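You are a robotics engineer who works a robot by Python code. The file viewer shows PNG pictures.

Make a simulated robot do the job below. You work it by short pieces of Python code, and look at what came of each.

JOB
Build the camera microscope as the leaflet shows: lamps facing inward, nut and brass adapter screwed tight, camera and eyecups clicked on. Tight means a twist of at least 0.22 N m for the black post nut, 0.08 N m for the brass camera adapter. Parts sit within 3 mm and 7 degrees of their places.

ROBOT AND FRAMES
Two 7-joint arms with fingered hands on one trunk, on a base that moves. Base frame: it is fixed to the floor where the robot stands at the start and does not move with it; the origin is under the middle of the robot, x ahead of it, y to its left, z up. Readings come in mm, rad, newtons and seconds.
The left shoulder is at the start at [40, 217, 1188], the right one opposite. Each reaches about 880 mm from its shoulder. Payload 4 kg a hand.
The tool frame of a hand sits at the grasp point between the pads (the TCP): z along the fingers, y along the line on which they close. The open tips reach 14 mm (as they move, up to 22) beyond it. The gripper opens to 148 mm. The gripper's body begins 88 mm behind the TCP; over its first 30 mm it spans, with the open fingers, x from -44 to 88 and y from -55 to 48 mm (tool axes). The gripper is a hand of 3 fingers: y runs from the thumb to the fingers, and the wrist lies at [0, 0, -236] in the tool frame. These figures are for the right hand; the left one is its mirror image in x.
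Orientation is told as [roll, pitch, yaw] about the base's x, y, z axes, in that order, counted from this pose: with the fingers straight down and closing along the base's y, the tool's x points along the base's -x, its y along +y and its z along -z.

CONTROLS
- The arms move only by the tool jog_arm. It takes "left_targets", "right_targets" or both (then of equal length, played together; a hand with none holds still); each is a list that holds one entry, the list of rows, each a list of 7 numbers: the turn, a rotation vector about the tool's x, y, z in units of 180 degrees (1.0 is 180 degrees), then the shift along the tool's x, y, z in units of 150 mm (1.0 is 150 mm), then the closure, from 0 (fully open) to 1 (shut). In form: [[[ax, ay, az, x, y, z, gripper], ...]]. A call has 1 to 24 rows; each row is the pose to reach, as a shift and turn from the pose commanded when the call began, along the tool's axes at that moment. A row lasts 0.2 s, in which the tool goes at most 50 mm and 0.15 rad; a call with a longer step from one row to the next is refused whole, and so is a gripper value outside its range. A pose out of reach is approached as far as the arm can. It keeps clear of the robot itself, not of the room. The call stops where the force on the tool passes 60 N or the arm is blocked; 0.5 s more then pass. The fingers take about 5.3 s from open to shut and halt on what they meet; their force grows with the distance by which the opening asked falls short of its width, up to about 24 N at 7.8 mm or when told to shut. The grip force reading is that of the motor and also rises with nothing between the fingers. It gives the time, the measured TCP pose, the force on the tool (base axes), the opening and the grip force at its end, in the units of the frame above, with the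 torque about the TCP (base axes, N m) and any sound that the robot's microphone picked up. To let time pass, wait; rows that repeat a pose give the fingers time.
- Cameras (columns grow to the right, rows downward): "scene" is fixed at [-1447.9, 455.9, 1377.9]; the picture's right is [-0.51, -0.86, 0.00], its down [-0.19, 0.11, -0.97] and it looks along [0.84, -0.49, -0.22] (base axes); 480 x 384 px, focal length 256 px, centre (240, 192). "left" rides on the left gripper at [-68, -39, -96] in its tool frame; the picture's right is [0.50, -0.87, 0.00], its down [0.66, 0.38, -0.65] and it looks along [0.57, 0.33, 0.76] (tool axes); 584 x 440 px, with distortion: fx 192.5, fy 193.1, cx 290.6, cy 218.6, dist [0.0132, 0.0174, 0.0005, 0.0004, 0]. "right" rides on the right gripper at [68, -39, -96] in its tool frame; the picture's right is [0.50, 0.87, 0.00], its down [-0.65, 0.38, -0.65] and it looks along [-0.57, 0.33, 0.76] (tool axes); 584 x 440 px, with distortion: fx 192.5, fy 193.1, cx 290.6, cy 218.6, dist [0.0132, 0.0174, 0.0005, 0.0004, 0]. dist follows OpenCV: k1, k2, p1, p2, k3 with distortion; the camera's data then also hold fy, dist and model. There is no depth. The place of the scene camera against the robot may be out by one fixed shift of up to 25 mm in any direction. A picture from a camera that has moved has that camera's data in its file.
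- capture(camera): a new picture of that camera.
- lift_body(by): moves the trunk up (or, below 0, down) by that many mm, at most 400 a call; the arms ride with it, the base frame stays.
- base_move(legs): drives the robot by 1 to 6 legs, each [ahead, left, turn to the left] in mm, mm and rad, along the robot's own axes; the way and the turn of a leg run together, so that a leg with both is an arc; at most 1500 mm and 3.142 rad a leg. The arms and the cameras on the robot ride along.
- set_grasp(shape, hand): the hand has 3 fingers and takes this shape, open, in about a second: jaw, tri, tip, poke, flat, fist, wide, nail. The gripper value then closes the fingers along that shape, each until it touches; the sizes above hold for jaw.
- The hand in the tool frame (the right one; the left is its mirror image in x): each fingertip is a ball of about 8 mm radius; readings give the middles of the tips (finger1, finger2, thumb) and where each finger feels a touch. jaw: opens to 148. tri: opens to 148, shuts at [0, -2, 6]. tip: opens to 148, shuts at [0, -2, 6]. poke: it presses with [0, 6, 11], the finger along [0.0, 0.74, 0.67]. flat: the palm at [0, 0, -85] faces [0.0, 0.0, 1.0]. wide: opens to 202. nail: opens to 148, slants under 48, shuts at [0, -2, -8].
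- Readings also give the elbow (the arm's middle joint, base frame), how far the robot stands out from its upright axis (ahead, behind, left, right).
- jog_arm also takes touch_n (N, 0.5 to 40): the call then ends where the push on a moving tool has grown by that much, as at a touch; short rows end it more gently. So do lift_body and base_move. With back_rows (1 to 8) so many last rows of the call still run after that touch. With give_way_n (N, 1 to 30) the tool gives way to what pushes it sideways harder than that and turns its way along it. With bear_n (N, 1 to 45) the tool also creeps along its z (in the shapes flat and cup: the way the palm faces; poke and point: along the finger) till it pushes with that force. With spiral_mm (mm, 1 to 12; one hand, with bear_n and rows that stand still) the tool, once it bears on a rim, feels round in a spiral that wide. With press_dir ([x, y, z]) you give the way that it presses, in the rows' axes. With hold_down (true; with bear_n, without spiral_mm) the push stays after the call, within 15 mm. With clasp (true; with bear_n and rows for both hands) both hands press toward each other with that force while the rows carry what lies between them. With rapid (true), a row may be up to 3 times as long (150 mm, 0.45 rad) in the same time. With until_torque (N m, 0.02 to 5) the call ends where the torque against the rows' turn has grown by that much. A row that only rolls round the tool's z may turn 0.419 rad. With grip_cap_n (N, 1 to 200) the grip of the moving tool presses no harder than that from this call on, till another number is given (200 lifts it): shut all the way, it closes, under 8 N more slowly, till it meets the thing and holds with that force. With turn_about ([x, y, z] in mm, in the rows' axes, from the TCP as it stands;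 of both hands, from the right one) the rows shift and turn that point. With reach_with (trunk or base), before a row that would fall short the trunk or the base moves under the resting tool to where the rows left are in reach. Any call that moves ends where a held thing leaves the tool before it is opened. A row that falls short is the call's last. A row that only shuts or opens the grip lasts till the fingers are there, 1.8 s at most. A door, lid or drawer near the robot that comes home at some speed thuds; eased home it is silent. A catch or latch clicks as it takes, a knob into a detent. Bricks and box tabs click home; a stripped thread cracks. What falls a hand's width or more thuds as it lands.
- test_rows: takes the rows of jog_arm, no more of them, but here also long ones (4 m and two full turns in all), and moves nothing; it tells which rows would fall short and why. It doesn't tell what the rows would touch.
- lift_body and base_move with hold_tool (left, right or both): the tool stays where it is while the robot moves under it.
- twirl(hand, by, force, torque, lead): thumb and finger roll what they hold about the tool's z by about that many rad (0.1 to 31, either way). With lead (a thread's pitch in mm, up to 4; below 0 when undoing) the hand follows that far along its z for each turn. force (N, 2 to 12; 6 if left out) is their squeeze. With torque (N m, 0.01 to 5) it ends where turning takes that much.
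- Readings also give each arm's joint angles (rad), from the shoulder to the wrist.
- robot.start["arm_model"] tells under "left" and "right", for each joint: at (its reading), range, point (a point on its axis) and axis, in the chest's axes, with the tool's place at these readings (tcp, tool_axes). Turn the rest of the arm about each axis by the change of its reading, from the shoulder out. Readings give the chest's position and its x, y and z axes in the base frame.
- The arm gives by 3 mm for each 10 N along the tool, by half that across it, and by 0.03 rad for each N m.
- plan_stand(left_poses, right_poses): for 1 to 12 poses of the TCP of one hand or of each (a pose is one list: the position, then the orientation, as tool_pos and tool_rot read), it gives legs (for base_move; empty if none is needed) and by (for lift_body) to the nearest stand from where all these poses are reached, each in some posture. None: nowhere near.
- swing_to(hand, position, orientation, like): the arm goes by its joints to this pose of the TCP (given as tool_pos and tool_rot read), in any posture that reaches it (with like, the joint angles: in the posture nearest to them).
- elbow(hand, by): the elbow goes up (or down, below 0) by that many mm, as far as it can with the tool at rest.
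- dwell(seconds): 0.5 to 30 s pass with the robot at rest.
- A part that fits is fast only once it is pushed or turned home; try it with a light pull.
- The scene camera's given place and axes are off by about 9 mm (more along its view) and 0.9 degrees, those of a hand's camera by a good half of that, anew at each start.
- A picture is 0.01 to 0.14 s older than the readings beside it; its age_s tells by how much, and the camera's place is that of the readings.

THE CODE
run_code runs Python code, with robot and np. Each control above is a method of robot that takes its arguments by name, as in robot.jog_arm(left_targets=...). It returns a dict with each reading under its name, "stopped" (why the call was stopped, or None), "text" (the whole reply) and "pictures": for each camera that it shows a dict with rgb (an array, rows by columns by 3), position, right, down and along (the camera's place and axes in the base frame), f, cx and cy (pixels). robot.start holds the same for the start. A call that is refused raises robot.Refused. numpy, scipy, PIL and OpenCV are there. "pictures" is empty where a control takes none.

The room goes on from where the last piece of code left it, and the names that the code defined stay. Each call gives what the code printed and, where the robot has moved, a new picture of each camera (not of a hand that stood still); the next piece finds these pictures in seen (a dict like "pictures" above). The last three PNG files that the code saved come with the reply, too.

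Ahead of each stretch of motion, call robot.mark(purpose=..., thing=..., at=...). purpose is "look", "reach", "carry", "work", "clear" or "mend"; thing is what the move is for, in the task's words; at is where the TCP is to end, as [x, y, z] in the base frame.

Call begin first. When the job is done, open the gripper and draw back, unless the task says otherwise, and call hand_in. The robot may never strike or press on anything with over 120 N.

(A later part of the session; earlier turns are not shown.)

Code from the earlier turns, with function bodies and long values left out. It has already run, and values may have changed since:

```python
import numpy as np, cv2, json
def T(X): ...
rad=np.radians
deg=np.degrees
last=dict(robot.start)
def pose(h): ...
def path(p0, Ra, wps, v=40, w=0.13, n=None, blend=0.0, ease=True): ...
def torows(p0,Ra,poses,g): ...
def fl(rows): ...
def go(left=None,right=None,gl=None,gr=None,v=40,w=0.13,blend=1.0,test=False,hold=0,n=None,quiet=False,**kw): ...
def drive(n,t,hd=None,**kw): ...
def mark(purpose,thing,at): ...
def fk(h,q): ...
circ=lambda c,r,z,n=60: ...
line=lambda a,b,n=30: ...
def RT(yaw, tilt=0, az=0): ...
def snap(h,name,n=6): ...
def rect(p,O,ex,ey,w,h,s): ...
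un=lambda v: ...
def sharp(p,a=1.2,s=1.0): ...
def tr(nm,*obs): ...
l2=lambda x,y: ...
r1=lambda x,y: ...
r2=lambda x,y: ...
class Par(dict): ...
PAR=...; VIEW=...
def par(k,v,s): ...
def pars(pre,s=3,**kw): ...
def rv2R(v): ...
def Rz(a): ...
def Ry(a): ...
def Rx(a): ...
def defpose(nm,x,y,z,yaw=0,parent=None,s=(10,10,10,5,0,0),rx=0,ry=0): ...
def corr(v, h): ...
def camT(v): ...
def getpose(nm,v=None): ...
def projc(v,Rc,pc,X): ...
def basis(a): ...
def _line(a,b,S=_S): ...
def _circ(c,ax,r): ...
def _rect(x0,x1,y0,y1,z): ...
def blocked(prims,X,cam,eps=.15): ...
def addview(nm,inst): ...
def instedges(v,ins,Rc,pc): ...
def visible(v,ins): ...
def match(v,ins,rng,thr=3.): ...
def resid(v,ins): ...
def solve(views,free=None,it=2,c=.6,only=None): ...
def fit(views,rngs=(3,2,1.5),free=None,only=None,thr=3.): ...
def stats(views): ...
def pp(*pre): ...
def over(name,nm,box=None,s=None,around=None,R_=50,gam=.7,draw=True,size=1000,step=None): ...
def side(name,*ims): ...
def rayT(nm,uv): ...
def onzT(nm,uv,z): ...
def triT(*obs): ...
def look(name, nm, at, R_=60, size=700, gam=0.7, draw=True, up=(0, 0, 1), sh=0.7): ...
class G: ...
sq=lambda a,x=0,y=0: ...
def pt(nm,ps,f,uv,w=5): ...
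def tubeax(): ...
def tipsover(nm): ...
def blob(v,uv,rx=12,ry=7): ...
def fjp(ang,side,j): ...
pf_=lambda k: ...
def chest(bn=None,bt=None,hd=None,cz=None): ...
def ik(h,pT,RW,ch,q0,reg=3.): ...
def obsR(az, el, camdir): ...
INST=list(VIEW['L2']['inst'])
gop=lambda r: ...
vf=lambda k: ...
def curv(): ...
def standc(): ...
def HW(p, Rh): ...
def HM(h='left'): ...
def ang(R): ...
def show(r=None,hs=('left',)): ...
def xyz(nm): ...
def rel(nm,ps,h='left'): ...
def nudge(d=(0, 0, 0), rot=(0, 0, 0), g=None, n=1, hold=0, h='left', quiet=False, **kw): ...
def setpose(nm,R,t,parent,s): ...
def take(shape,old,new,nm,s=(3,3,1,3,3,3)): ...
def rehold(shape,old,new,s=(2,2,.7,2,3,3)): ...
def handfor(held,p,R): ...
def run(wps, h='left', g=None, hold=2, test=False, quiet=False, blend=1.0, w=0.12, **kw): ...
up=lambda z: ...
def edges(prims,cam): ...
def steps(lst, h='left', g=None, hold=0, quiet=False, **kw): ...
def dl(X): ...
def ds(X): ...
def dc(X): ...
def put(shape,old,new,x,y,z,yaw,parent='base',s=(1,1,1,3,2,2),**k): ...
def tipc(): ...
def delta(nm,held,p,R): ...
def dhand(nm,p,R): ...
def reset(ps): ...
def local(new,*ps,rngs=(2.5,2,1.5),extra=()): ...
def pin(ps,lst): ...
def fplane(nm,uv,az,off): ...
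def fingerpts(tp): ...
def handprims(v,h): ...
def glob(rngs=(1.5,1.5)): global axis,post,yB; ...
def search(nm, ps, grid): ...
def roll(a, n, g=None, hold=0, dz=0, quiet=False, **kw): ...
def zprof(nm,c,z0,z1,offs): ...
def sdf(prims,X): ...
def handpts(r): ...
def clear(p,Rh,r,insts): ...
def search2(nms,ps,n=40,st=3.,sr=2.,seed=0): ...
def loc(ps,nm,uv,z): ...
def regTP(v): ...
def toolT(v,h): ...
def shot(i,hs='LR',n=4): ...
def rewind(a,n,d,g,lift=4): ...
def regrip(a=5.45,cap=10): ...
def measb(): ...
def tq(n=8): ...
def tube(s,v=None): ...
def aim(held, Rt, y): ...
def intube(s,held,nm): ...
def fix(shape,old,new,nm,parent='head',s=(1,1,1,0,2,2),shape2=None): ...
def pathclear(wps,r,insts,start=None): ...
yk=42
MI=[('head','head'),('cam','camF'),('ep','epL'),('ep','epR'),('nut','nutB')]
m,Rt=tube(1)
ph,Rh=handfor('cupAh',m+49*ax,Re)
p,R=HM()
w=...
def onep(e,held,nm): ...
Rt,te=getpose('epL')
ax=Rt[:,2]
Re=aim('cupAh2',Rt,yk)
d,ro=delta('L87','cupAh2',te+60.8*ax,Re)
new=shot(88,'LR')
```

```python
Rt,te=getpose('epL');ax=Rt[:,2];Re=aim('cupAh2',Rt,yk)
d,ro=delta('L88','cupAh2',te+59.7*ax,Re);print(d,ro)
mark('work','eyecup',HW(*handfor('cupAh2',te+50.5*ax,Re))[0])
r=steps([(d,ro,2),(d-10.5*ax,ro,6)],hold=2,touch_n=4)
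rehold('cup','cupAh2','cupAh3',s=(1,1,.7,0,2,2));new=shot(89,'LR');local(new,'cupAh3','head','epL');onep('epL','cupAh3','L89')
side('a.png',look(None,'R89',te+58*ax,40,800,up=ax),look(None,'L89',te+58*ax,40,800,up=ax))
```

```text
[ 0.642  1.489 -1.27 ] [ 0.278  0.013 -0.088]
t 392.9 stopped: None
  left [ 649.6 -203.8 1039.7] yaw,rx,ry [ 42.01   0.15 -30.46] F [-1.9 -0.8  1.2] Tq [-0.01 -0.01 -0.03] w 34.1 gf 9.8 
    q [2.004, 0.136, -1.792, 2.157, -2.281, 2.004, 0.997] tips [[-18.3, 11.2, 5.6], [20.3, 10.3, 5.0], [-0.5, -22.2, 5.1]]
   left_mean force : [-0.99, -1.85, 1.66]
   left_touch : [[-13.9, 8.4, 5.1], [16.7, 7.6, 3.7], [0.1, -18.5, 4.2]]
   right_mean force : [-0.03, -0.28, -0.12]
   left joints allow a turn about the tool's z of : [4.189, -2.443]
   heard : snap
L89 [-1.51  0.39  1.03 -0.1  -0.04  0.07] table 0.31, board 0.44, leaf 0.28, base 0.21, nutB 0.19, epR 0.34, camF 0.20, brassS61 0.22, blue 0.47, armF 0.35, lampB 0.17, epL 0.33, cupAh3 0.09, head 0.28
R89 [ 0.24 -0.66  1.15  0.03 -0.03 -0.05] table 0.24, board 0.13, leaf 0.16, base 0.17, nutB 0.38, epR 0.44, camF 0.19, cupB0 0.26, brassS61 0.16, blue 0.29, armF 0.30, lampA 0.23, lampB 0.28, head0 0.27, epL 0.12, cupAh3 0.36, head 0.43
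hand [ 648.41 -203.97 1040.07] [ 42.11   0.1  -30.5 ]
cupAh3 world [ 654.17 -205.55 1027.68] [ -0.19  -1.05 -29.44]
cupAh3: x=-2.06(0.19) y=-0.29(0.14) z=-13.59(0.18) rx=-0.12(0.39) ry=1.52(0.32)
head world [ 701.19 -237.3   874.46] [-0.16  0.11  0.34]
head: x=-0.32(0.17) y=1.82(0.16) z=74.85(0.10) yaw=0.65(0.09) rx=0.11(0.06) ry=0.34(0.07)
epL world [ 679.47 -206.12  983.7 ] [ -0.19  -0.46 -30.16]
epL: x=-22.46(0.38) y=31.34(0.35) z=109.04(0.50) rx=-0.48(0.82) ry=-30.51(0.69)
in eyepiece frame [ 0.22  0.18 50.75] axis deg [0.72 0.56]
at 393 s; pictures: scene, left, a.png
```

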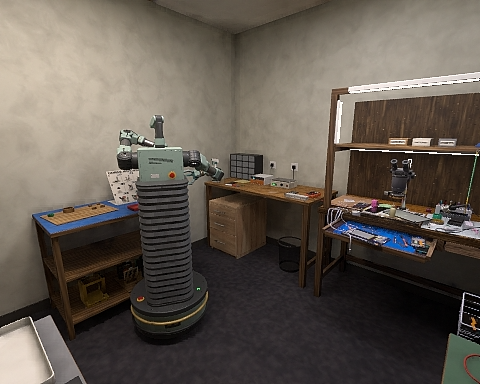

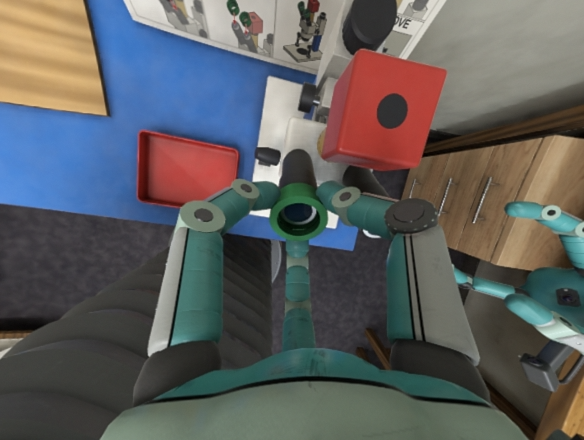

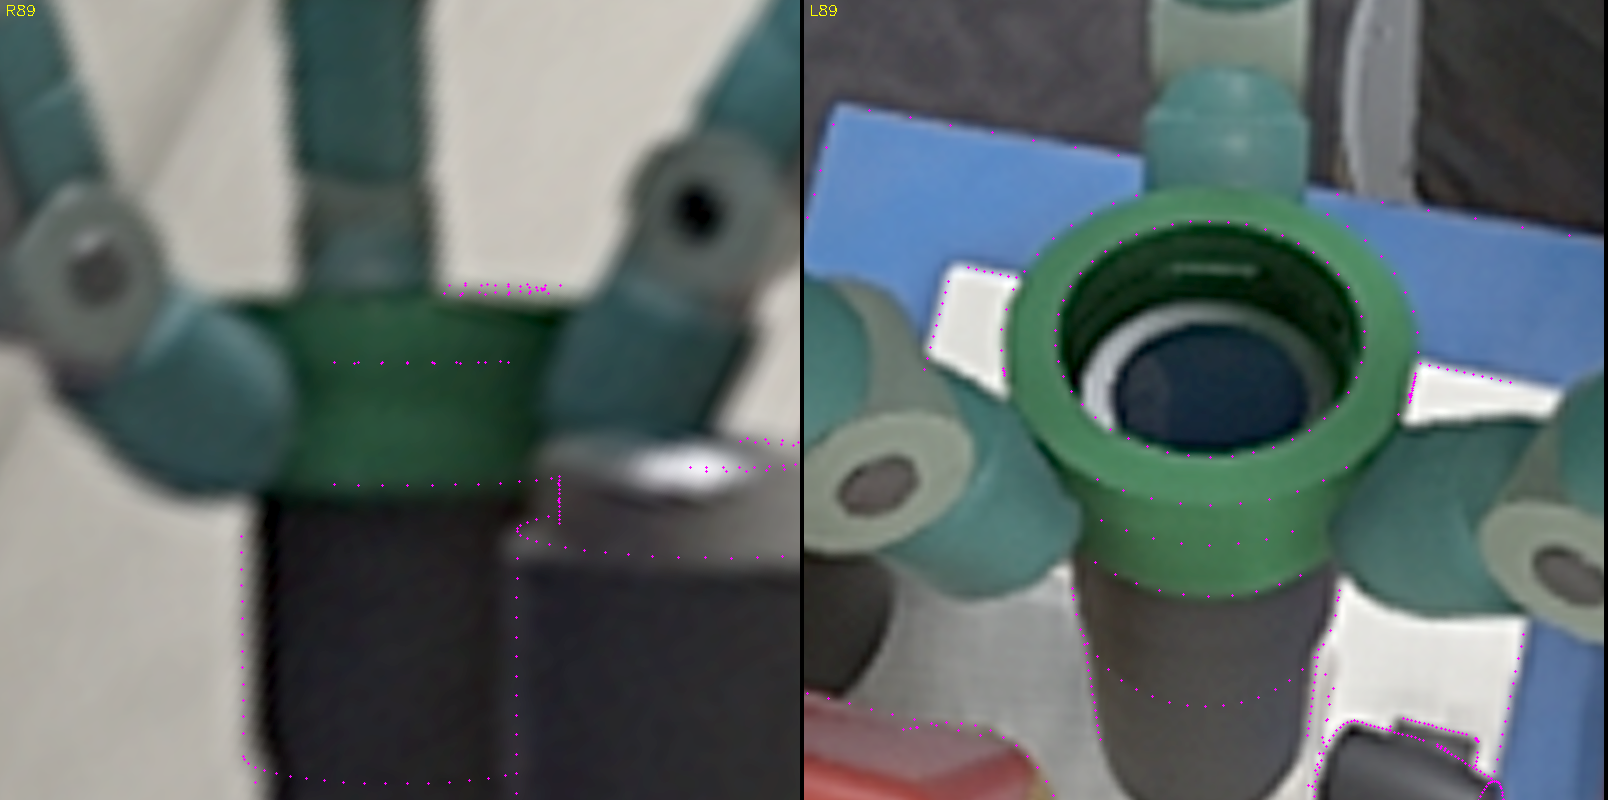

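```python
r=steps([(4.5*ax+[0,-.3,0],(0,0,0),3)],hold=2)
new=shot(90,'LR');local(new,'cupAh3');onep('epL','cupAh3','L90')
side('a.png',look(None,'R90',te+45*ax,45,800,up=ax,draw=False),look(None,'L90',te+50*ax,40,800,up=ax,draw=False))
```

```text
t 394.0 stopped: None
  left [ 647.  -204.  1042.9] yaw,rx,ry [ 42.03   0.24 -30.38] F [-0.3  0.4  0. ] Tq [-0.01 -0.02  0.01] w 34.1 gf 9.6 
    q [2.009, 0.131, -1.785, 2.155, -2.272, 2.009, 0.995] tips [[-18.3, 11.2, 5.6], [20.3, 10.3, 5.0], [-0.5, -22.2, 5.1]]
   left_mean force : [-0.39, -0.52, -0.13]
   left_touch : [[-13.5, 7.5, 4.6], [15.6, 7.7, 4.7], [0.0, -18.0, 4.1]]
   right_mean force : [0.16, 0.19, -0.27]
   left joints allow a turn about the tool's z of : [4.189, -2.443]
L90 [-0.73  1.    0.7  -0.07  0.08  0.13] table 0.34, board 0.41, leaf 0.29, base 0.21, nutB 0.14, epL 0.71, epR 0.29, camF 0.19, brassS61 0.23, blue 0.50, armF 0.34, head 0.24, lampB 0.19, cupAh3 0.10
R90 [ 0.21 -0.66  1.21  0.02 -0.04 -0.05] table 0.22, board 0.15, leaf 0.16, base 0.16, nutB 0.41, epL 0.44, epR 0.43, camF 0.20, cupB0 0.25, brassS61 0.15, blue 0.24, armF 0.30, head 0.47, lampA 0.18, lampB 0.32, head0 0.26, cupAh3 0.16
hand [ 646.4  -204.27 1043.34] [ 42.18   0.24 -30.29]
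cupAh3 world [ 652.7  -205.91 1030.65] [ -0.16  -1.07 -29.34]
cupAh3: x=-1.85(0.20) y=-0.62(0.14) z=-14.13(0.19) rx=-0.29(0.40) ry=1.55(0.34)
in eyepiece frame [ 0.45 -0.21 54.05] axis deg [0.82 0.59]
at 394 s; pictures: scene, left, a.png
```

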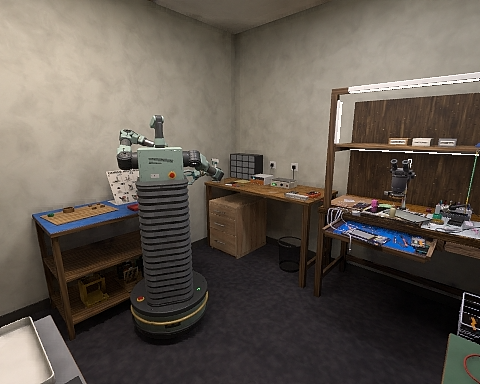

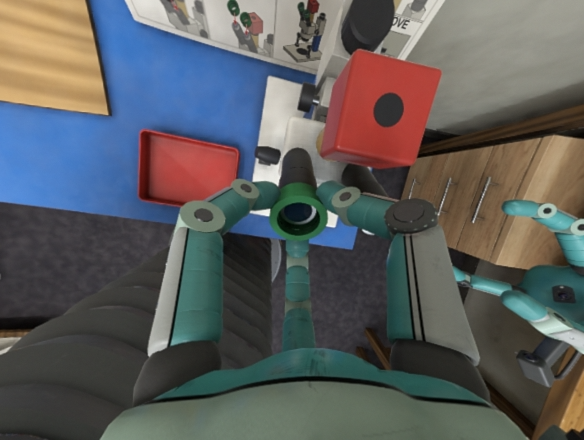

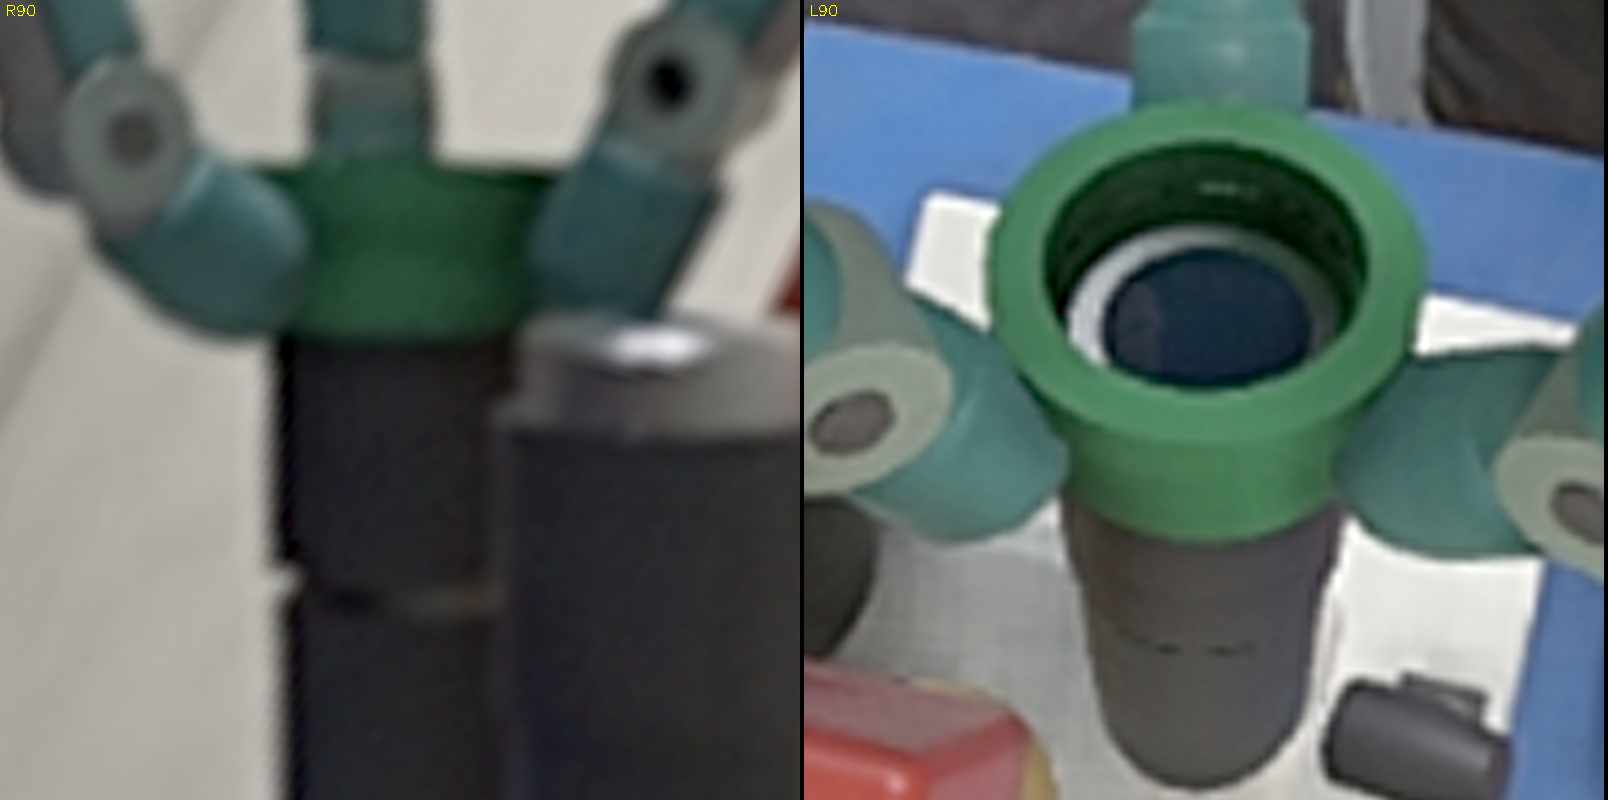

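```python
r=steps([(-4.8*ax,(0,0,0),3)],hold=1,touch_n=4)
p,R=HM()
mark('clear','eyecup',HW(p+42*ax,R)[0])
nudge(g=gop(32),hold=1,quiet=True)
fix('cup','cupAh3','cupL','L89')
new=shot(91,'LR');local(new,'cupL','epL','head');intube(1,'epL','L91');intube(1,'cupL','L91')
side('a.png',look(None,'R91',te+45*ax,45,800,up=ax,draw=False),look(None,'L91',te+50*ax,50,800,up=ax))
MI.append(('cup','cupL'))
yk=25
pg=xyz('cupB0')+up(17)
w=[(p+48*ax+[50,95,5],Ry(rad(-16))@Rz(rad(40)),36,gop(39)),((780,80,1030),35,45),((865,380,930),yk,45),(pg+[-3,-10,70],yk,40),(pg+up(36),yk,16)]
print(pathclear(w,36,MI+[('hholder','head0')],(p+42*ax,R)),clear(pg,yk,39,[('hholder','head0')]))
print(run([(p+42*ax,R,14)]+w+[(pg,yk,16)],test=True))
```

```text
t 395.0 stopped: None
  left [ 649.3 -204.3 1039.3] yaw,rx,ry [ 42.01   0.15 -30.46] F [-1.3 -0.8  1.7] Tq [ 0.01 -0.03  0.  ] w 34.1 gf 10.3 
    q [2.004, 0.134, -1.794, 2.155, -2.281, 2.004, 0.997] tips [[-18.3, 11.2, 5.6], [20.3, 10.3, 5.0], [-0.5, -22.2, 5.1]]
   left_touch : [[-14.3, 8.0, 4.4], [16.1, 7.8, 3.9], [0.5, -18.4, 4.1]]
   left joints allow a turn about the tool's z of : [4.189, -2.443]
L91 [-0.82  2.   -0.81  0.01  0.03  0.06] table 0.32, board 0.39, leaf 0.34, base 0.21, nutB 0.18, epR 0.62, camF 0.21, brassS61 0.20, blue 0.52, armF 0.35, lampB 0.16, epL 0.28, cupL 0.14, head 0.29
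R91 [ 0.13 -0.65  1.24  0.02 -0.04 -0.06] table 0.24, board 0.14, leaf 0.15, base 0.17, nutB 0.38, epR 0.48, camF 0.18, cupB0 0.27, brassS61 0.20, blue 0.30, armF 0.28, lampA 0.22, lampB 0.29, head0 0.29, epL 0.12, cupL 0.25, head 0.43
hand [ 649.6  -203.48 1038.83] [ 42.09   0.29 -30.35]
cupL world [ 654.01 -205.85 1027.22] [ -0.78  -0.74 -29.8 ]
cupL: x=-48.51(0.11) y=31.01(0.13) z=152.45(0.19) rx=-0.46(0.34) ry=-30.10(0.25)
epL world [ 679.6  -206.06  983.65] [ -0.73  -0.5  -30.43]
epL: x=-22.69(0.38) y=31.05(0.33) z=109.01(0.49) rx=-0.21(0.67) ry=-30.73(0.63)
head world [ 701.35 -237.19  874.47] [-0.71  0.1   0.29]
head: x=-0.17(0.16) y=1.93(0.16) z=74.86(0.10) yaw=0.11(0.08) rx=0.10(0.06) ry=0.29(0.06)
in tube frame [ -0.02   0.09 -22.53] axis deg [-0.72  0.2 ]
in tube frame [-0.66  0.05 27.99] axis deg [-0.1   0.44]
[22.6, 68.0, 99.5, 56.8, 39.8] [105.1, 93.8, 22.9, 113.1, 97.1]
29 rows: every row is in reach
True
at 396 s; pictures: scene, left, a.png
```

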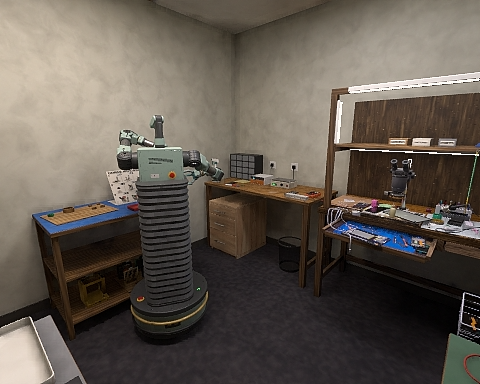

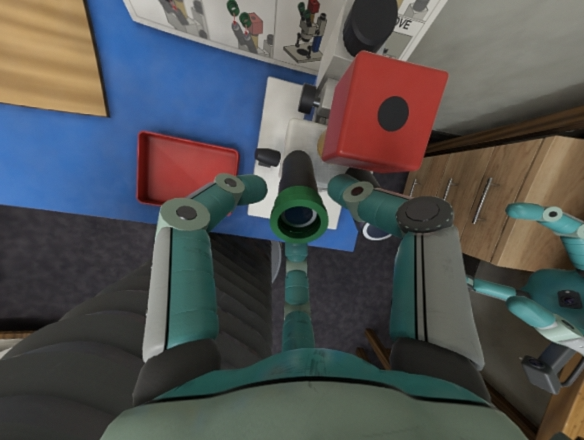

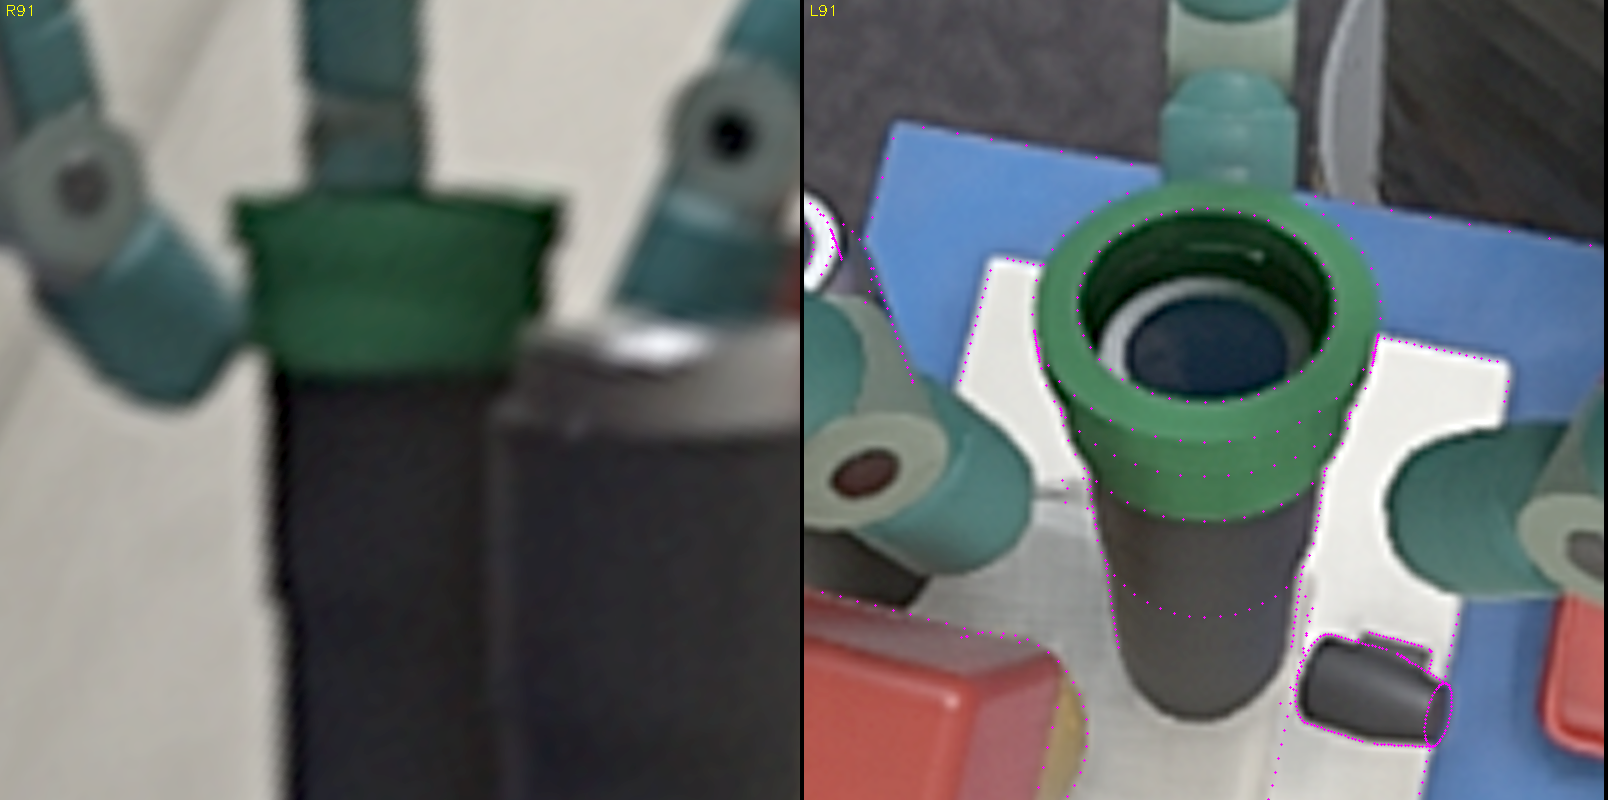

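```python
Rr,tr=rel('L91','cupL');c_,r_=tipc();print(tr,c_,r_)
p,R=HM();off=R@np.r_[tr[:2]-c_,0];print(off)
Rv,tv=getpose('left',VIEW['L91']);print(clear(tv+off,Rv,35.5,MI))
run([(p+off,R,2,gop(35.5)),(p+off+6*ax,R,5),(p+off+42*ax,R,14)],hold=0,quiet=True)
mark('reach','eyecup',HW(pg,yk)[0])
run(w)
new=shot(92,'LR');local(new[:1],'cupB0');local(new[1:])
side('a.png',look(None,'R92',m+[0,-31,20],70,800),look(None,'L92',xyz('cupB0')+up(10),50,800))
```

```text
[ -3.163  -0.426 -12.23 ] [ 0.157 -0.746] 31.755957401431697
[-2.31  -1.982 -1.363]
[8.9, 9.7, 7.9, 97.7, 78.1]
t 404.4 stopped: None
  left [898.7 494.8 843.6] yaw,rx,ry [24.89  0.1   0.05] F [-0.1 -0.9  0.8] Tq [-0.01 -0.04 -0.02] w 61.4 gf 0.1 
    q [1.709, 1.487, -2.218, 0.88, -1.623, 1.408, -1.689] tips [[-32.9, 20.3, 5.4], [34.2, 19.5, 5.9], [0.2, -39.2, 6.5]]
   left_mean force : [0.3, -0.1, -0.25]
   right_mean force : [0.3, 0.05, -0.03]
   left joints allow a turn about the tool's z of : [1.222, -4.712]
L92 [ 0.1   0.08 -0.66  0.03 -0.03 -0.06] table 0.24, board 0.28, head0 0.14, cupB0 0.10
hand [899.22 492.78 844.52] [24.83  0.14  0.02]
cupB0 world [898.18 493.86 787.67] [0. 0. 0.]
cupB0: x=898.18(0.10) y=493.86(0.09)
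R92 [ 0.9  -2.65  0.67 -0.    0.03 -0.1 ] table 0.40, board 0.14, leaf 0.14, base 0.18, nutB 0.40, epL 0.10, epR 0.51, camF 0.18, cupL 0.29, cupB0 0.37, brassS61 0.20, blue 0.30, armF 0.23, head 0.41, lampA 0.15, lampB 0.30, head0 0.29
hand [899.22 492.78 844.52] [24.83  0.14  0.02]
at 404 s; pictures: scene, left, a.png
```

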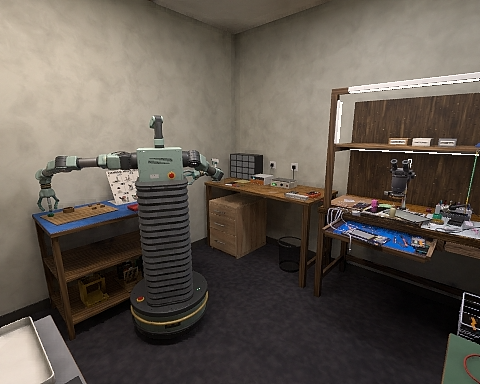

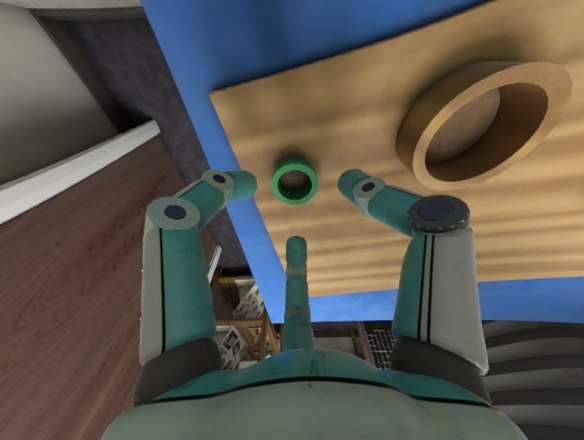

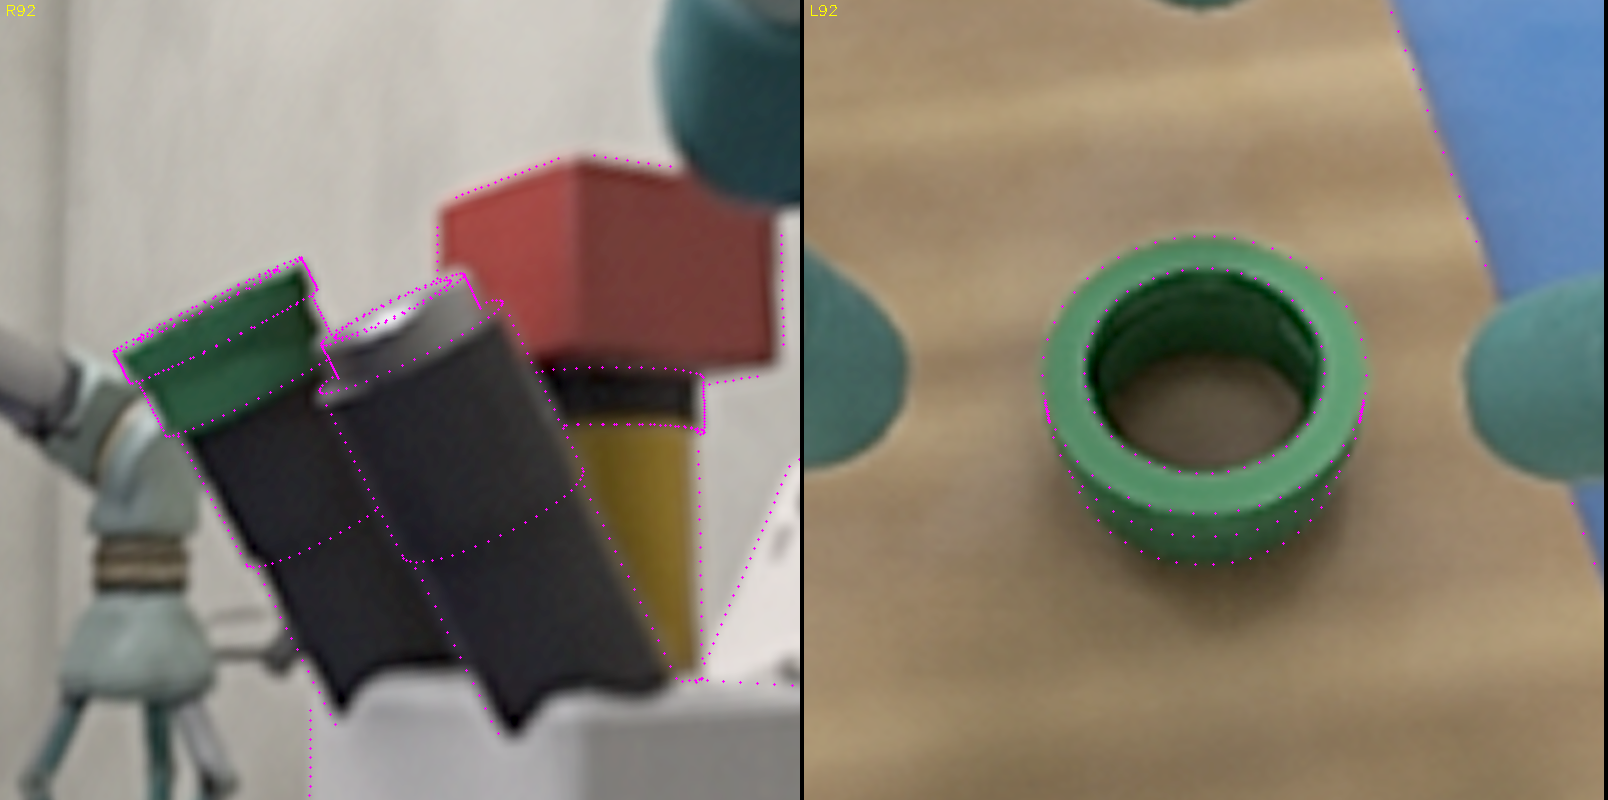

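```python
pg=xyz('cupB0')+up(17)+Rz(rad(yk))@[0,-.5,0]
d,ro=dhand('L92',pg,yk);print(d,ro)
steps([(d*[1,1,.3],ro,2),(d+up(4),ro,2),(d,ro,2)],hold=1,quiet=True)
new=shot(93,'L');local(new,'cupB0');e=dhand('L93',pg,yk)[0];print(e,T(last['left_ft_force']))
if np.abs(e).max()<2.2:
    nudge(g=1,n=1,hold=3,grip_cap_n=10)
    defpose('cupBh',0,0,-15,-25,'left',(2,2,2.5,0,5,5));INST[INST.index(('cup','cupB0'))]=('cup','cupBh')
    new=shot(94,'L');search2(new,'cupBh',30,2.5,3);local(new,'cupBh')
side('a.png',look(None,new[0],xyz('cupB0')+up(10),50,900))
```

```text
[ -0.822   0.623 -39.844] [-0.138 -0.017  0.173]
L93 [ 1.05 -0.75 -0.91  0.08  0.06 -0.02] table 0.39, board 0.19, head0 0.26, cupB0 0.11
hand [897.78 493.34 804.27] [24.87  0.18  0.11]
cupB0 world [897.78 493.54 787.67] [0. 0. 0.]
cupB0: x=897.78(0.08) y=493.54(0.08)
[0.616 0.064 0.406] [0.914 0.233 1.1  ]
t 408.3 stopped: None
  left [897.1 494.7 802.1] yaw,rx,ry [24.89  0.1   0.05] F [ 0.2  0.  -0.4] Tq [ 0.01 -0.    0.04] w 32.1 gf 10.5 
    q [1.504, 1.421, -2.225, 0.805, -1.381, 1.253, -1.712] tips [[-19.8, 11.8, 5.2], [20.2, 12.0, 4.9], [-1.2, -22.4, 4.8]]
   left_mean force : [-0.09, -0.24, 1.08]
   left_touch : [[-15.6, 9.3, 4.8], [15.7, 9.0, 3.5], [-0.1, -16.8, 2.8]]
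   right_mean force : [-0.01, -0.03, 0.05]
   left joints allow a turn about the tool's z of : [1.222, -4.712]
scores [434, 434, 434, 434, 434, 433, 433, 433, 433, 433, 433, 433]
L94 [ 0.89 -0.81 -0.9   0.08  0.06  0.01] table 0.38, board 0.21, head0 0.18, cupBh 0.08
hand [897.63 492.96 803.78] [24.89  0.19  0.11]
cupBh world [896.53 494.13 789.37] [-0.11  0.91  0.61]
cupBh: x=-0.50(0.33) y=1.47(0.20) z=-14.42(0.31) rx=0.87(0.40) ry=0.15(0.39)
at 408 s; pictures: scene, left, a.png
```

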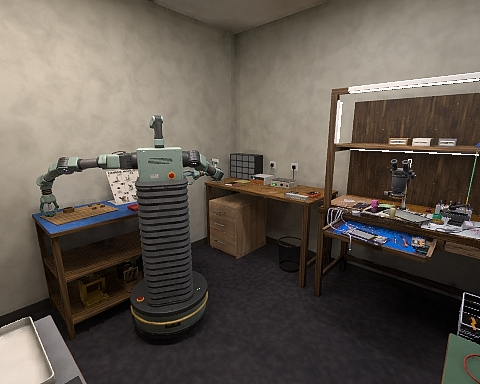

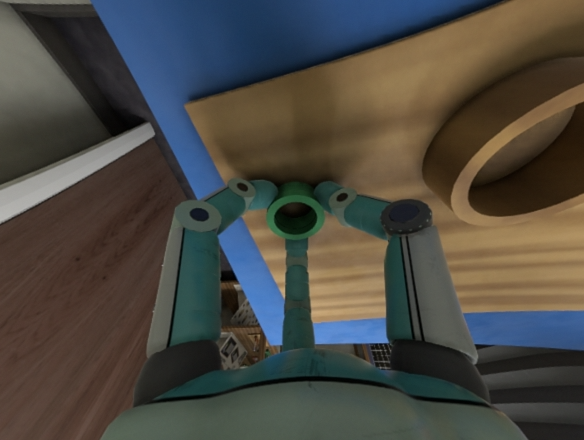

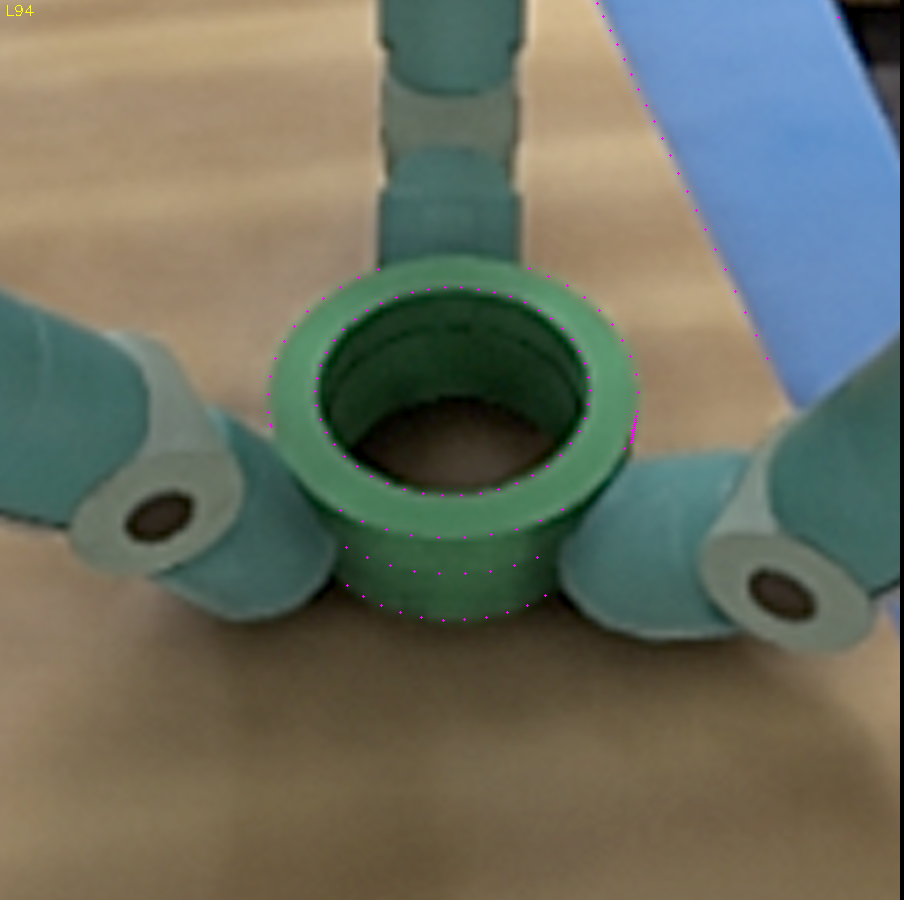

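```python
yk=18
m,Rt=tube(-1);ax=Rt[:,2];Re=aim('cupBh',Rt,yk)
ph,Rh=handfor('cupBh',m+49*ax,Re);p,R=HM();print(ph)
w=[(p+up(45),R,16),((865,400,915),23,40),((775,70,1035),20,45),(ph+32*ax+[55,160,3],Ry(rad(-16))@Rz(rad(yk)),45),(ph+32*ax+[8,60,3],Ry(rad(-27))@Rz(rad(yk)),36),(ph+28*ax+[0,4,0],Rh,24),(ph,Rh,11)]
c=pathclear(w,24,MI+[('hholder','head0')]);print(c)
if run(w,test=True) and min(c)>12:
    mark('carry','eyecup',HW(*handfor('cupBh',m+28*ax,Re))[0])
    run(w)
    rehold('cup','cupBh','cupBh2',s=(1,1,.7,0,2,2))
    new=shot(95,'LR');local(new,'cupBh2','head','epR');onep('epR','cupBh2','L95');intube(-1,'epR','L95')
    side('a.png',look(None,'R95',m+40*ax,50,800,up=ax),look(None,'L95',m+40*ax,50,800,up=ax))
```

```text
[ 636.959 -268.718 1058.638]
[32.3, 49.7, 84.7, 65.3, 27.5, 32.7, 16.0]
30 rows: every row is in reach
t 416.4 stopped: None
  left [ 639.2 -270.1 1061.6] yaw,rx,ry [ 17.02  -0.86 -30.02] F [0.5 0.3 0.7] Tq [-0.    0.02  0.  ] w 33.5 gf 9.9 
    q [1.969, 0.017, -1.703, 1.918, -2.323, 2.094, 0.393] tips [[-21.1, 12.1, 5.2], [20.1, 12.2, 4.5], [-0.3, -21.0, 5.2]]
   left_mean force : [-0.06, 0.1, 0.04]
   left_touch : [[-16.0, 8.7, 3.8], [15.7, 8.0, 4.4], [-0.1, -15.5, 3.2]]
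   right_mean force : [-0.1, -0.1, 0.36]
   left joints allow a turn about the tool's z of : [3.665, -2.967]
L95 [-0.56  0.96 -0.63 -0.13  0.09 -0.04] table 0.18, board 0.53, leaf 0.11, base 0.20, nutB 0.20, epL 0.26, camF 0.18, cupL 0.30, brassS61 0.57, blue 0.57, armF 0.37, lampA 0.18, lampA0 0.34, lampB0 0.17, epR 0.16, cupBh2 0.13, head 0.42
R95 [ 0.37 -1.38  0.32  0.03 -0.02 -0.09] table 0.29, board 0.16, leaf 0.16, base 0.17, nutB 0.38, epL 0.08, camF 0.14, cupL 0.28, brassS61 0.18, blue 0.33, armF 0.27, lampA 0.21, lampB 0.28, head0 0.31, epR 0.46, cupBh2 0.11, head 0.44
hand [ 639.74 -269.12 1062.08] [ 17.02  -1.   -29.93]
cupBh2 world [ 646.27 -267.8  1049.16] [ -7.98  -1.   -30.3 ]
cupBh2: x=-0.30(0.21) y=1.73(0.12) z=-14.43(0.17) rx=-0.11(0.36) ry=-0.35(0.36)
head world [ 701.61 -237.29  874.39] [-0.63 -0.14  0.26]
head: x=0.10(0.20) y=1.83(0.22) z=74.78(0.11) yaw=0.18(0.09) rx=-0.14(0.08) ry=0.26(0.07)
epR world [ 679.18 -267.89  983.31] [ -0.6   -0.02 -30.08]
epR: x=-22.58(0.32) y=-31.10(0.28) z=108.74(0.27) rx=0.44(0.47) ry=-30.34(0.40)
in eyepiece frame [ 4.52  0.1  73.48] axis deg [-0.23  0.93]
in tube frame [ -0.07  -0.15 -22.82] axis deg [-0.33 -0.42]
at 416 s; pictures: scene, left, a.png
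```

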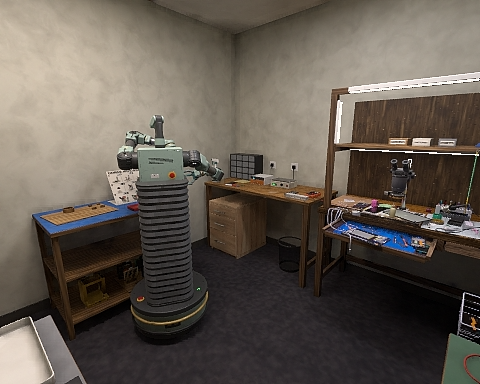

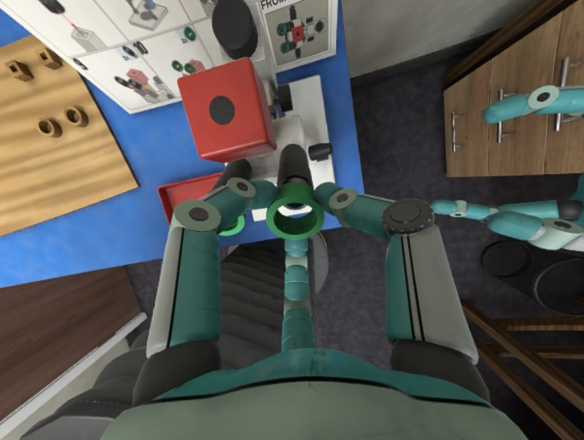

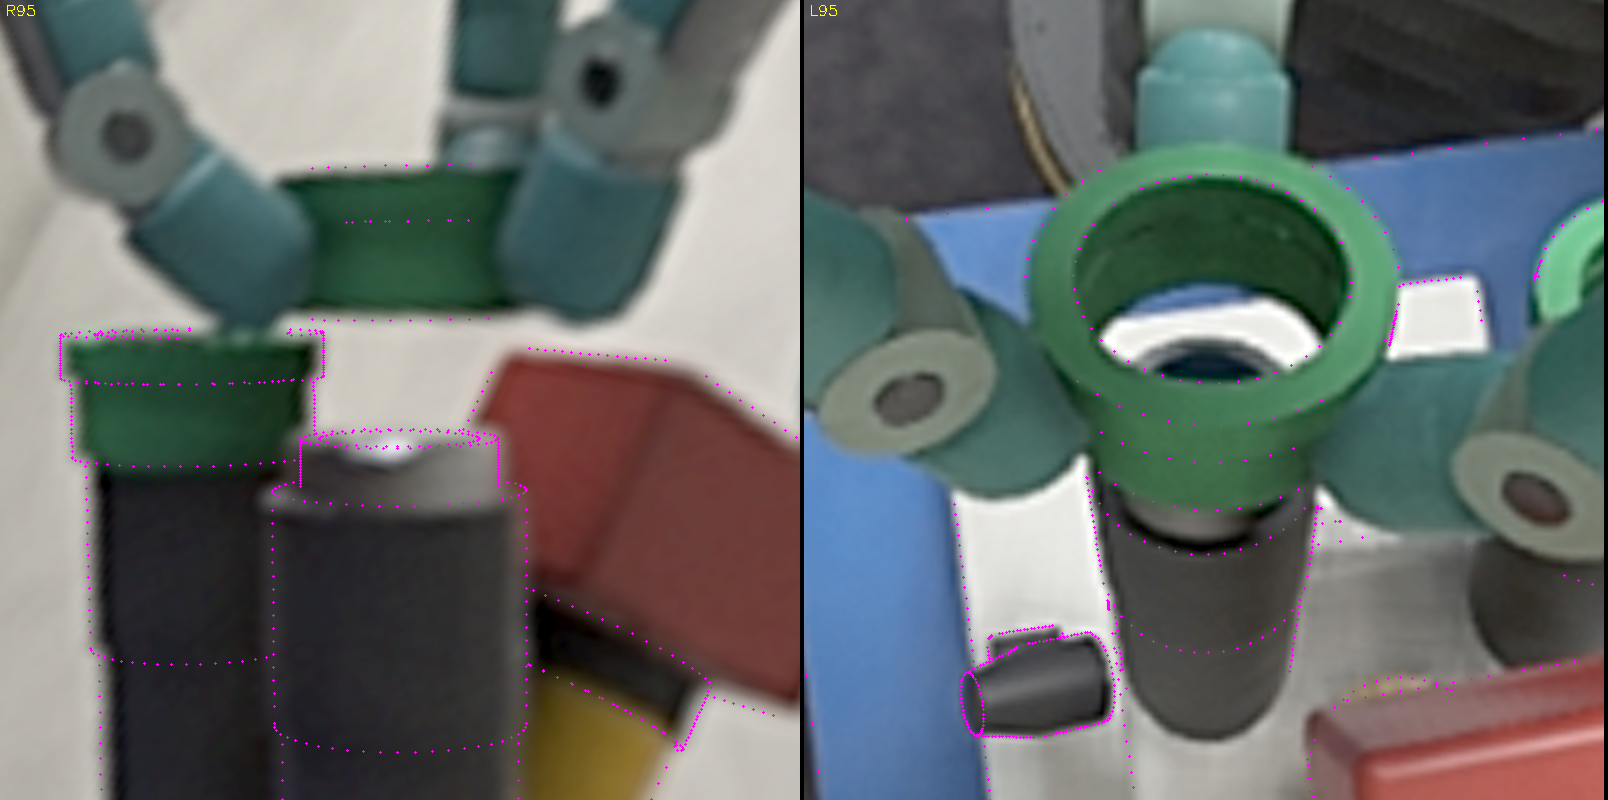

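```python
Rt,te=getpose('epR');ax=Rt[:,2];Re=aim('cupBh2',Rt,yk)
d,ro=delta('L95','cupBh2',te+61*ax,Re);print(d,ro)
steps([(d,ro,2)],hold=2,quiet=True)
new=shot(96,'LR');local(new,'cupBh2','head','epR');onep('epR','cupBh2','L96')
side('a.png',look(None,'R96',te+58*ax,40,800,up=ax),look(None,'L96',te+58*ax,40,800,up=ax))
```

```text
[  2.407  -0.294 -13.06 ] [0.74  0.22  0.578]
L96 [-0.62  0.24 -0.31 -0.12  0.1  -0.04] table 0.18, board 0.56, leaf 0.10, base 0.20, nutB 0.15, epL 0.36, camF 0.18, cupL 0.60, brassS61 0.58, blue 0.50, armF 0.41, lampA 0.16, lampA0 0.28, lampB0 0.17, epR 0.19, cupBh2 0.10, head 0.44
R96 [ 0.37 -1.47  0.33  0.02 -0.02 -0.09] table 0.31, board 0.16, leaf 0.15, base 0.17, nutB 0.38, epL 0.10, camF 0.22, cupL 0.29, brassS61 0.16, blue 0.33, armF 0.27, lampA 0.22, lampB 0.30, head0 0.31, epR 0.32, cupBh2 0.79, head 0.40
hand [ 641.27 -268.83 1048.3 ] [ 17.79  -0.03 -29.49]
cupBh2 world [ 647.73 -267.26 1035.36] [ -7.25  -0.2  -29.9 ]
cupBh2: x=-0.24(0.18) y=1.73(0.14) z=-14.45(0.19) rx=-0.28(0.38) ry=-0.34(0.32)
head world [ 701.47 -237.51  874.47] [-0.65 -0.18  0.29]
head: x=-0.05(0.18) y=1.62(0.20) z=74.86(0.11) yaw=0.17(0.09) rx=-0.19(0.07) ry=0.29(0.07)
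epR world [ 679.24 -268.13  983.26] [ -0.6   -0.34 -30.13]
epR: x=-22.43(0.34) y=-31.23(0.26) z=108.58(0.27) rx=0.17(0.39) ry=-30.42(0.39)
in eyepiece frame [-1.11  0.51 60.88] axis deg [ 0.23 -0.14]
at 417 s; pictures: scene, left, a.png
```

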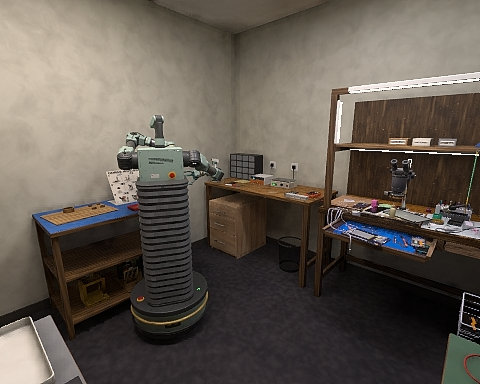

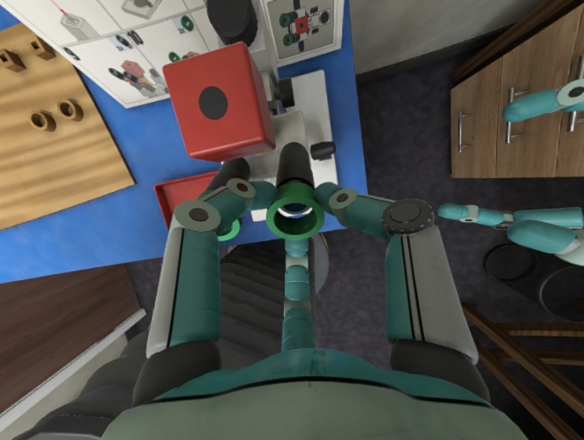

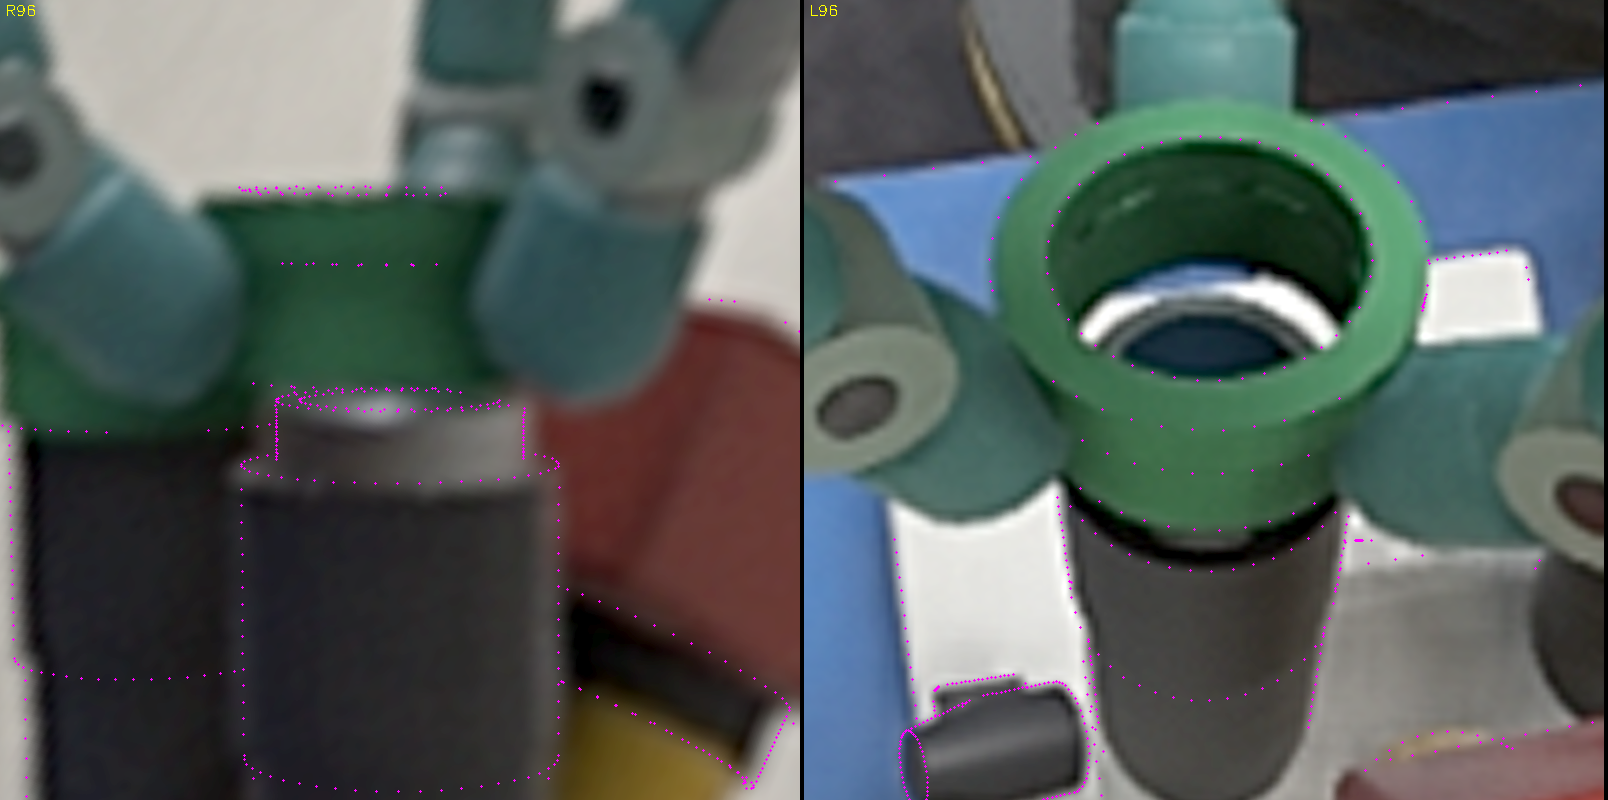

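```python
Rt,te=getpose('epR');ax=Rt[:,2];Re=aim('cupBh2',Rt,yk)
d,ro=delta('L96','cupBh2',te+59.7*ax,Re);print(d,ro)
mark('work','eyecup',HW(*handfor('cupBh2',te+50.5*ax,Re))[0])
r=steps([(d,ro,2),(d-10.5*ax,ro,6)],hold=2,touch_n=4)
rehold('cup','cupBh2','cupBh3',s=(1,1,.7,0,2,2));new=shot(97,'LR');local(new,'cupBh3','head','epR');onep('epR','cupBh3','L97')
side('a.png',look(None,'R97',te+58*ax,40,800,up=ax),look(None,'L97',te+58*ax,40,800,up=ax))
```

```text
[ 1.485 -0.497 -0.488] [ 0.035 -0.226 -0.339]
t 419.9 stopped: stopped in row 10 (left hand): the force on the tool changed by as much as was asked; the commanded pose now lies on the row's line, as far along as the tool got
  left [ 647.3 -268.9 1039.3] yaw,rx,ry [ 17.27   0.02 -30.25] F [-1.2  1.   0.7] Tq [0.01 0.03 0.03] w 33.7 gf 10.1 
    q [1.932, 0.014, -1.745, 1.909, -2.351, 2.07, 0.41] tips [[-19.2, 12.4, 4.7], [21.4, 12.2, 4.9], [-0.3, -21.0, 5.2]]
   left_mean force : [-2.52, -0.14, 3.39]
   left_touch : [[-16.3, 9.6, 3.6], [15.8, 8.3, 4.7], [-0.1, -16.2, 3.1]]
   right_mean force : [-0.01, 0.39, -0.63]
   left joints allow a turn about the tool's z of : [3.665, -2.967]
   heard : snap
   stopped in row 10 (left hand) : the force on the tool changed by as much as was asked; the commanded pose now lies on the row's line, as far along as the tool got
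L97 [-0.08  1.82 -0.53 -0.05  0.05 -0.07] table 0.18, board 0.59, leaf 0.11, base 0.21, nutB 0.14, epL 0.52, camF 0.18, cupL 0.21, brassS61 0.59, blue 0.48, armF 0.34, lampA 0.29, lampA0 0.31, lampB0 0.16, epR 0.24, cupBh3 0.09, head 0.43
R97 [ 0.49 -1.48  0.23  0.03 -0.02 -0.08] table 0.30, board 0.15, leaf 0.17, base 0.17, nutB 0.38, epL 0.08, camF 0.20, cupL 0.21, brassS61 0.17, blue 0.29, armF 0.29, lampA 0.22, lampB 0.33, head0 0.30, epR 0.21, cupBh3 0.46, head 0.39
hand [ 647.57 -269.3  1040.02] [ 17.21  -0.06 -30.2 ]
cupBh3 world [ 653.65 -268.23 1027.4 ] [ -7.89  -0.43 -29.8 ]
cupBh3: x=-0.72(0.21) y=1.36(0.14) z=-13.96(0.19) rx=-0.22(0.37) ry=0.48(0.34)
head world [ 701.33 -237.65  874.5 ] [-0.44 -0.22  0.33]
head: x=-0.18(0.20) y=1.47(0.19) z=74.89(0.11) yaw=0.37(0.08) rx=-0.22(0.07) ry=0.33(0.07)
epR world [ 679.1  -268.42  984.07] [ -0.38   0.06 -29.88]
epR: x=-22.62(0.41) y=-31.36(0.35) z=109.32(0.54) rx=0.49(0.79) ry=-30.20(0.74)
in eyepiece frame [-0.48  0.24 50.25] axis deg [0.08 0.47]
at 420 s; pictures: scene, left, a.png
```

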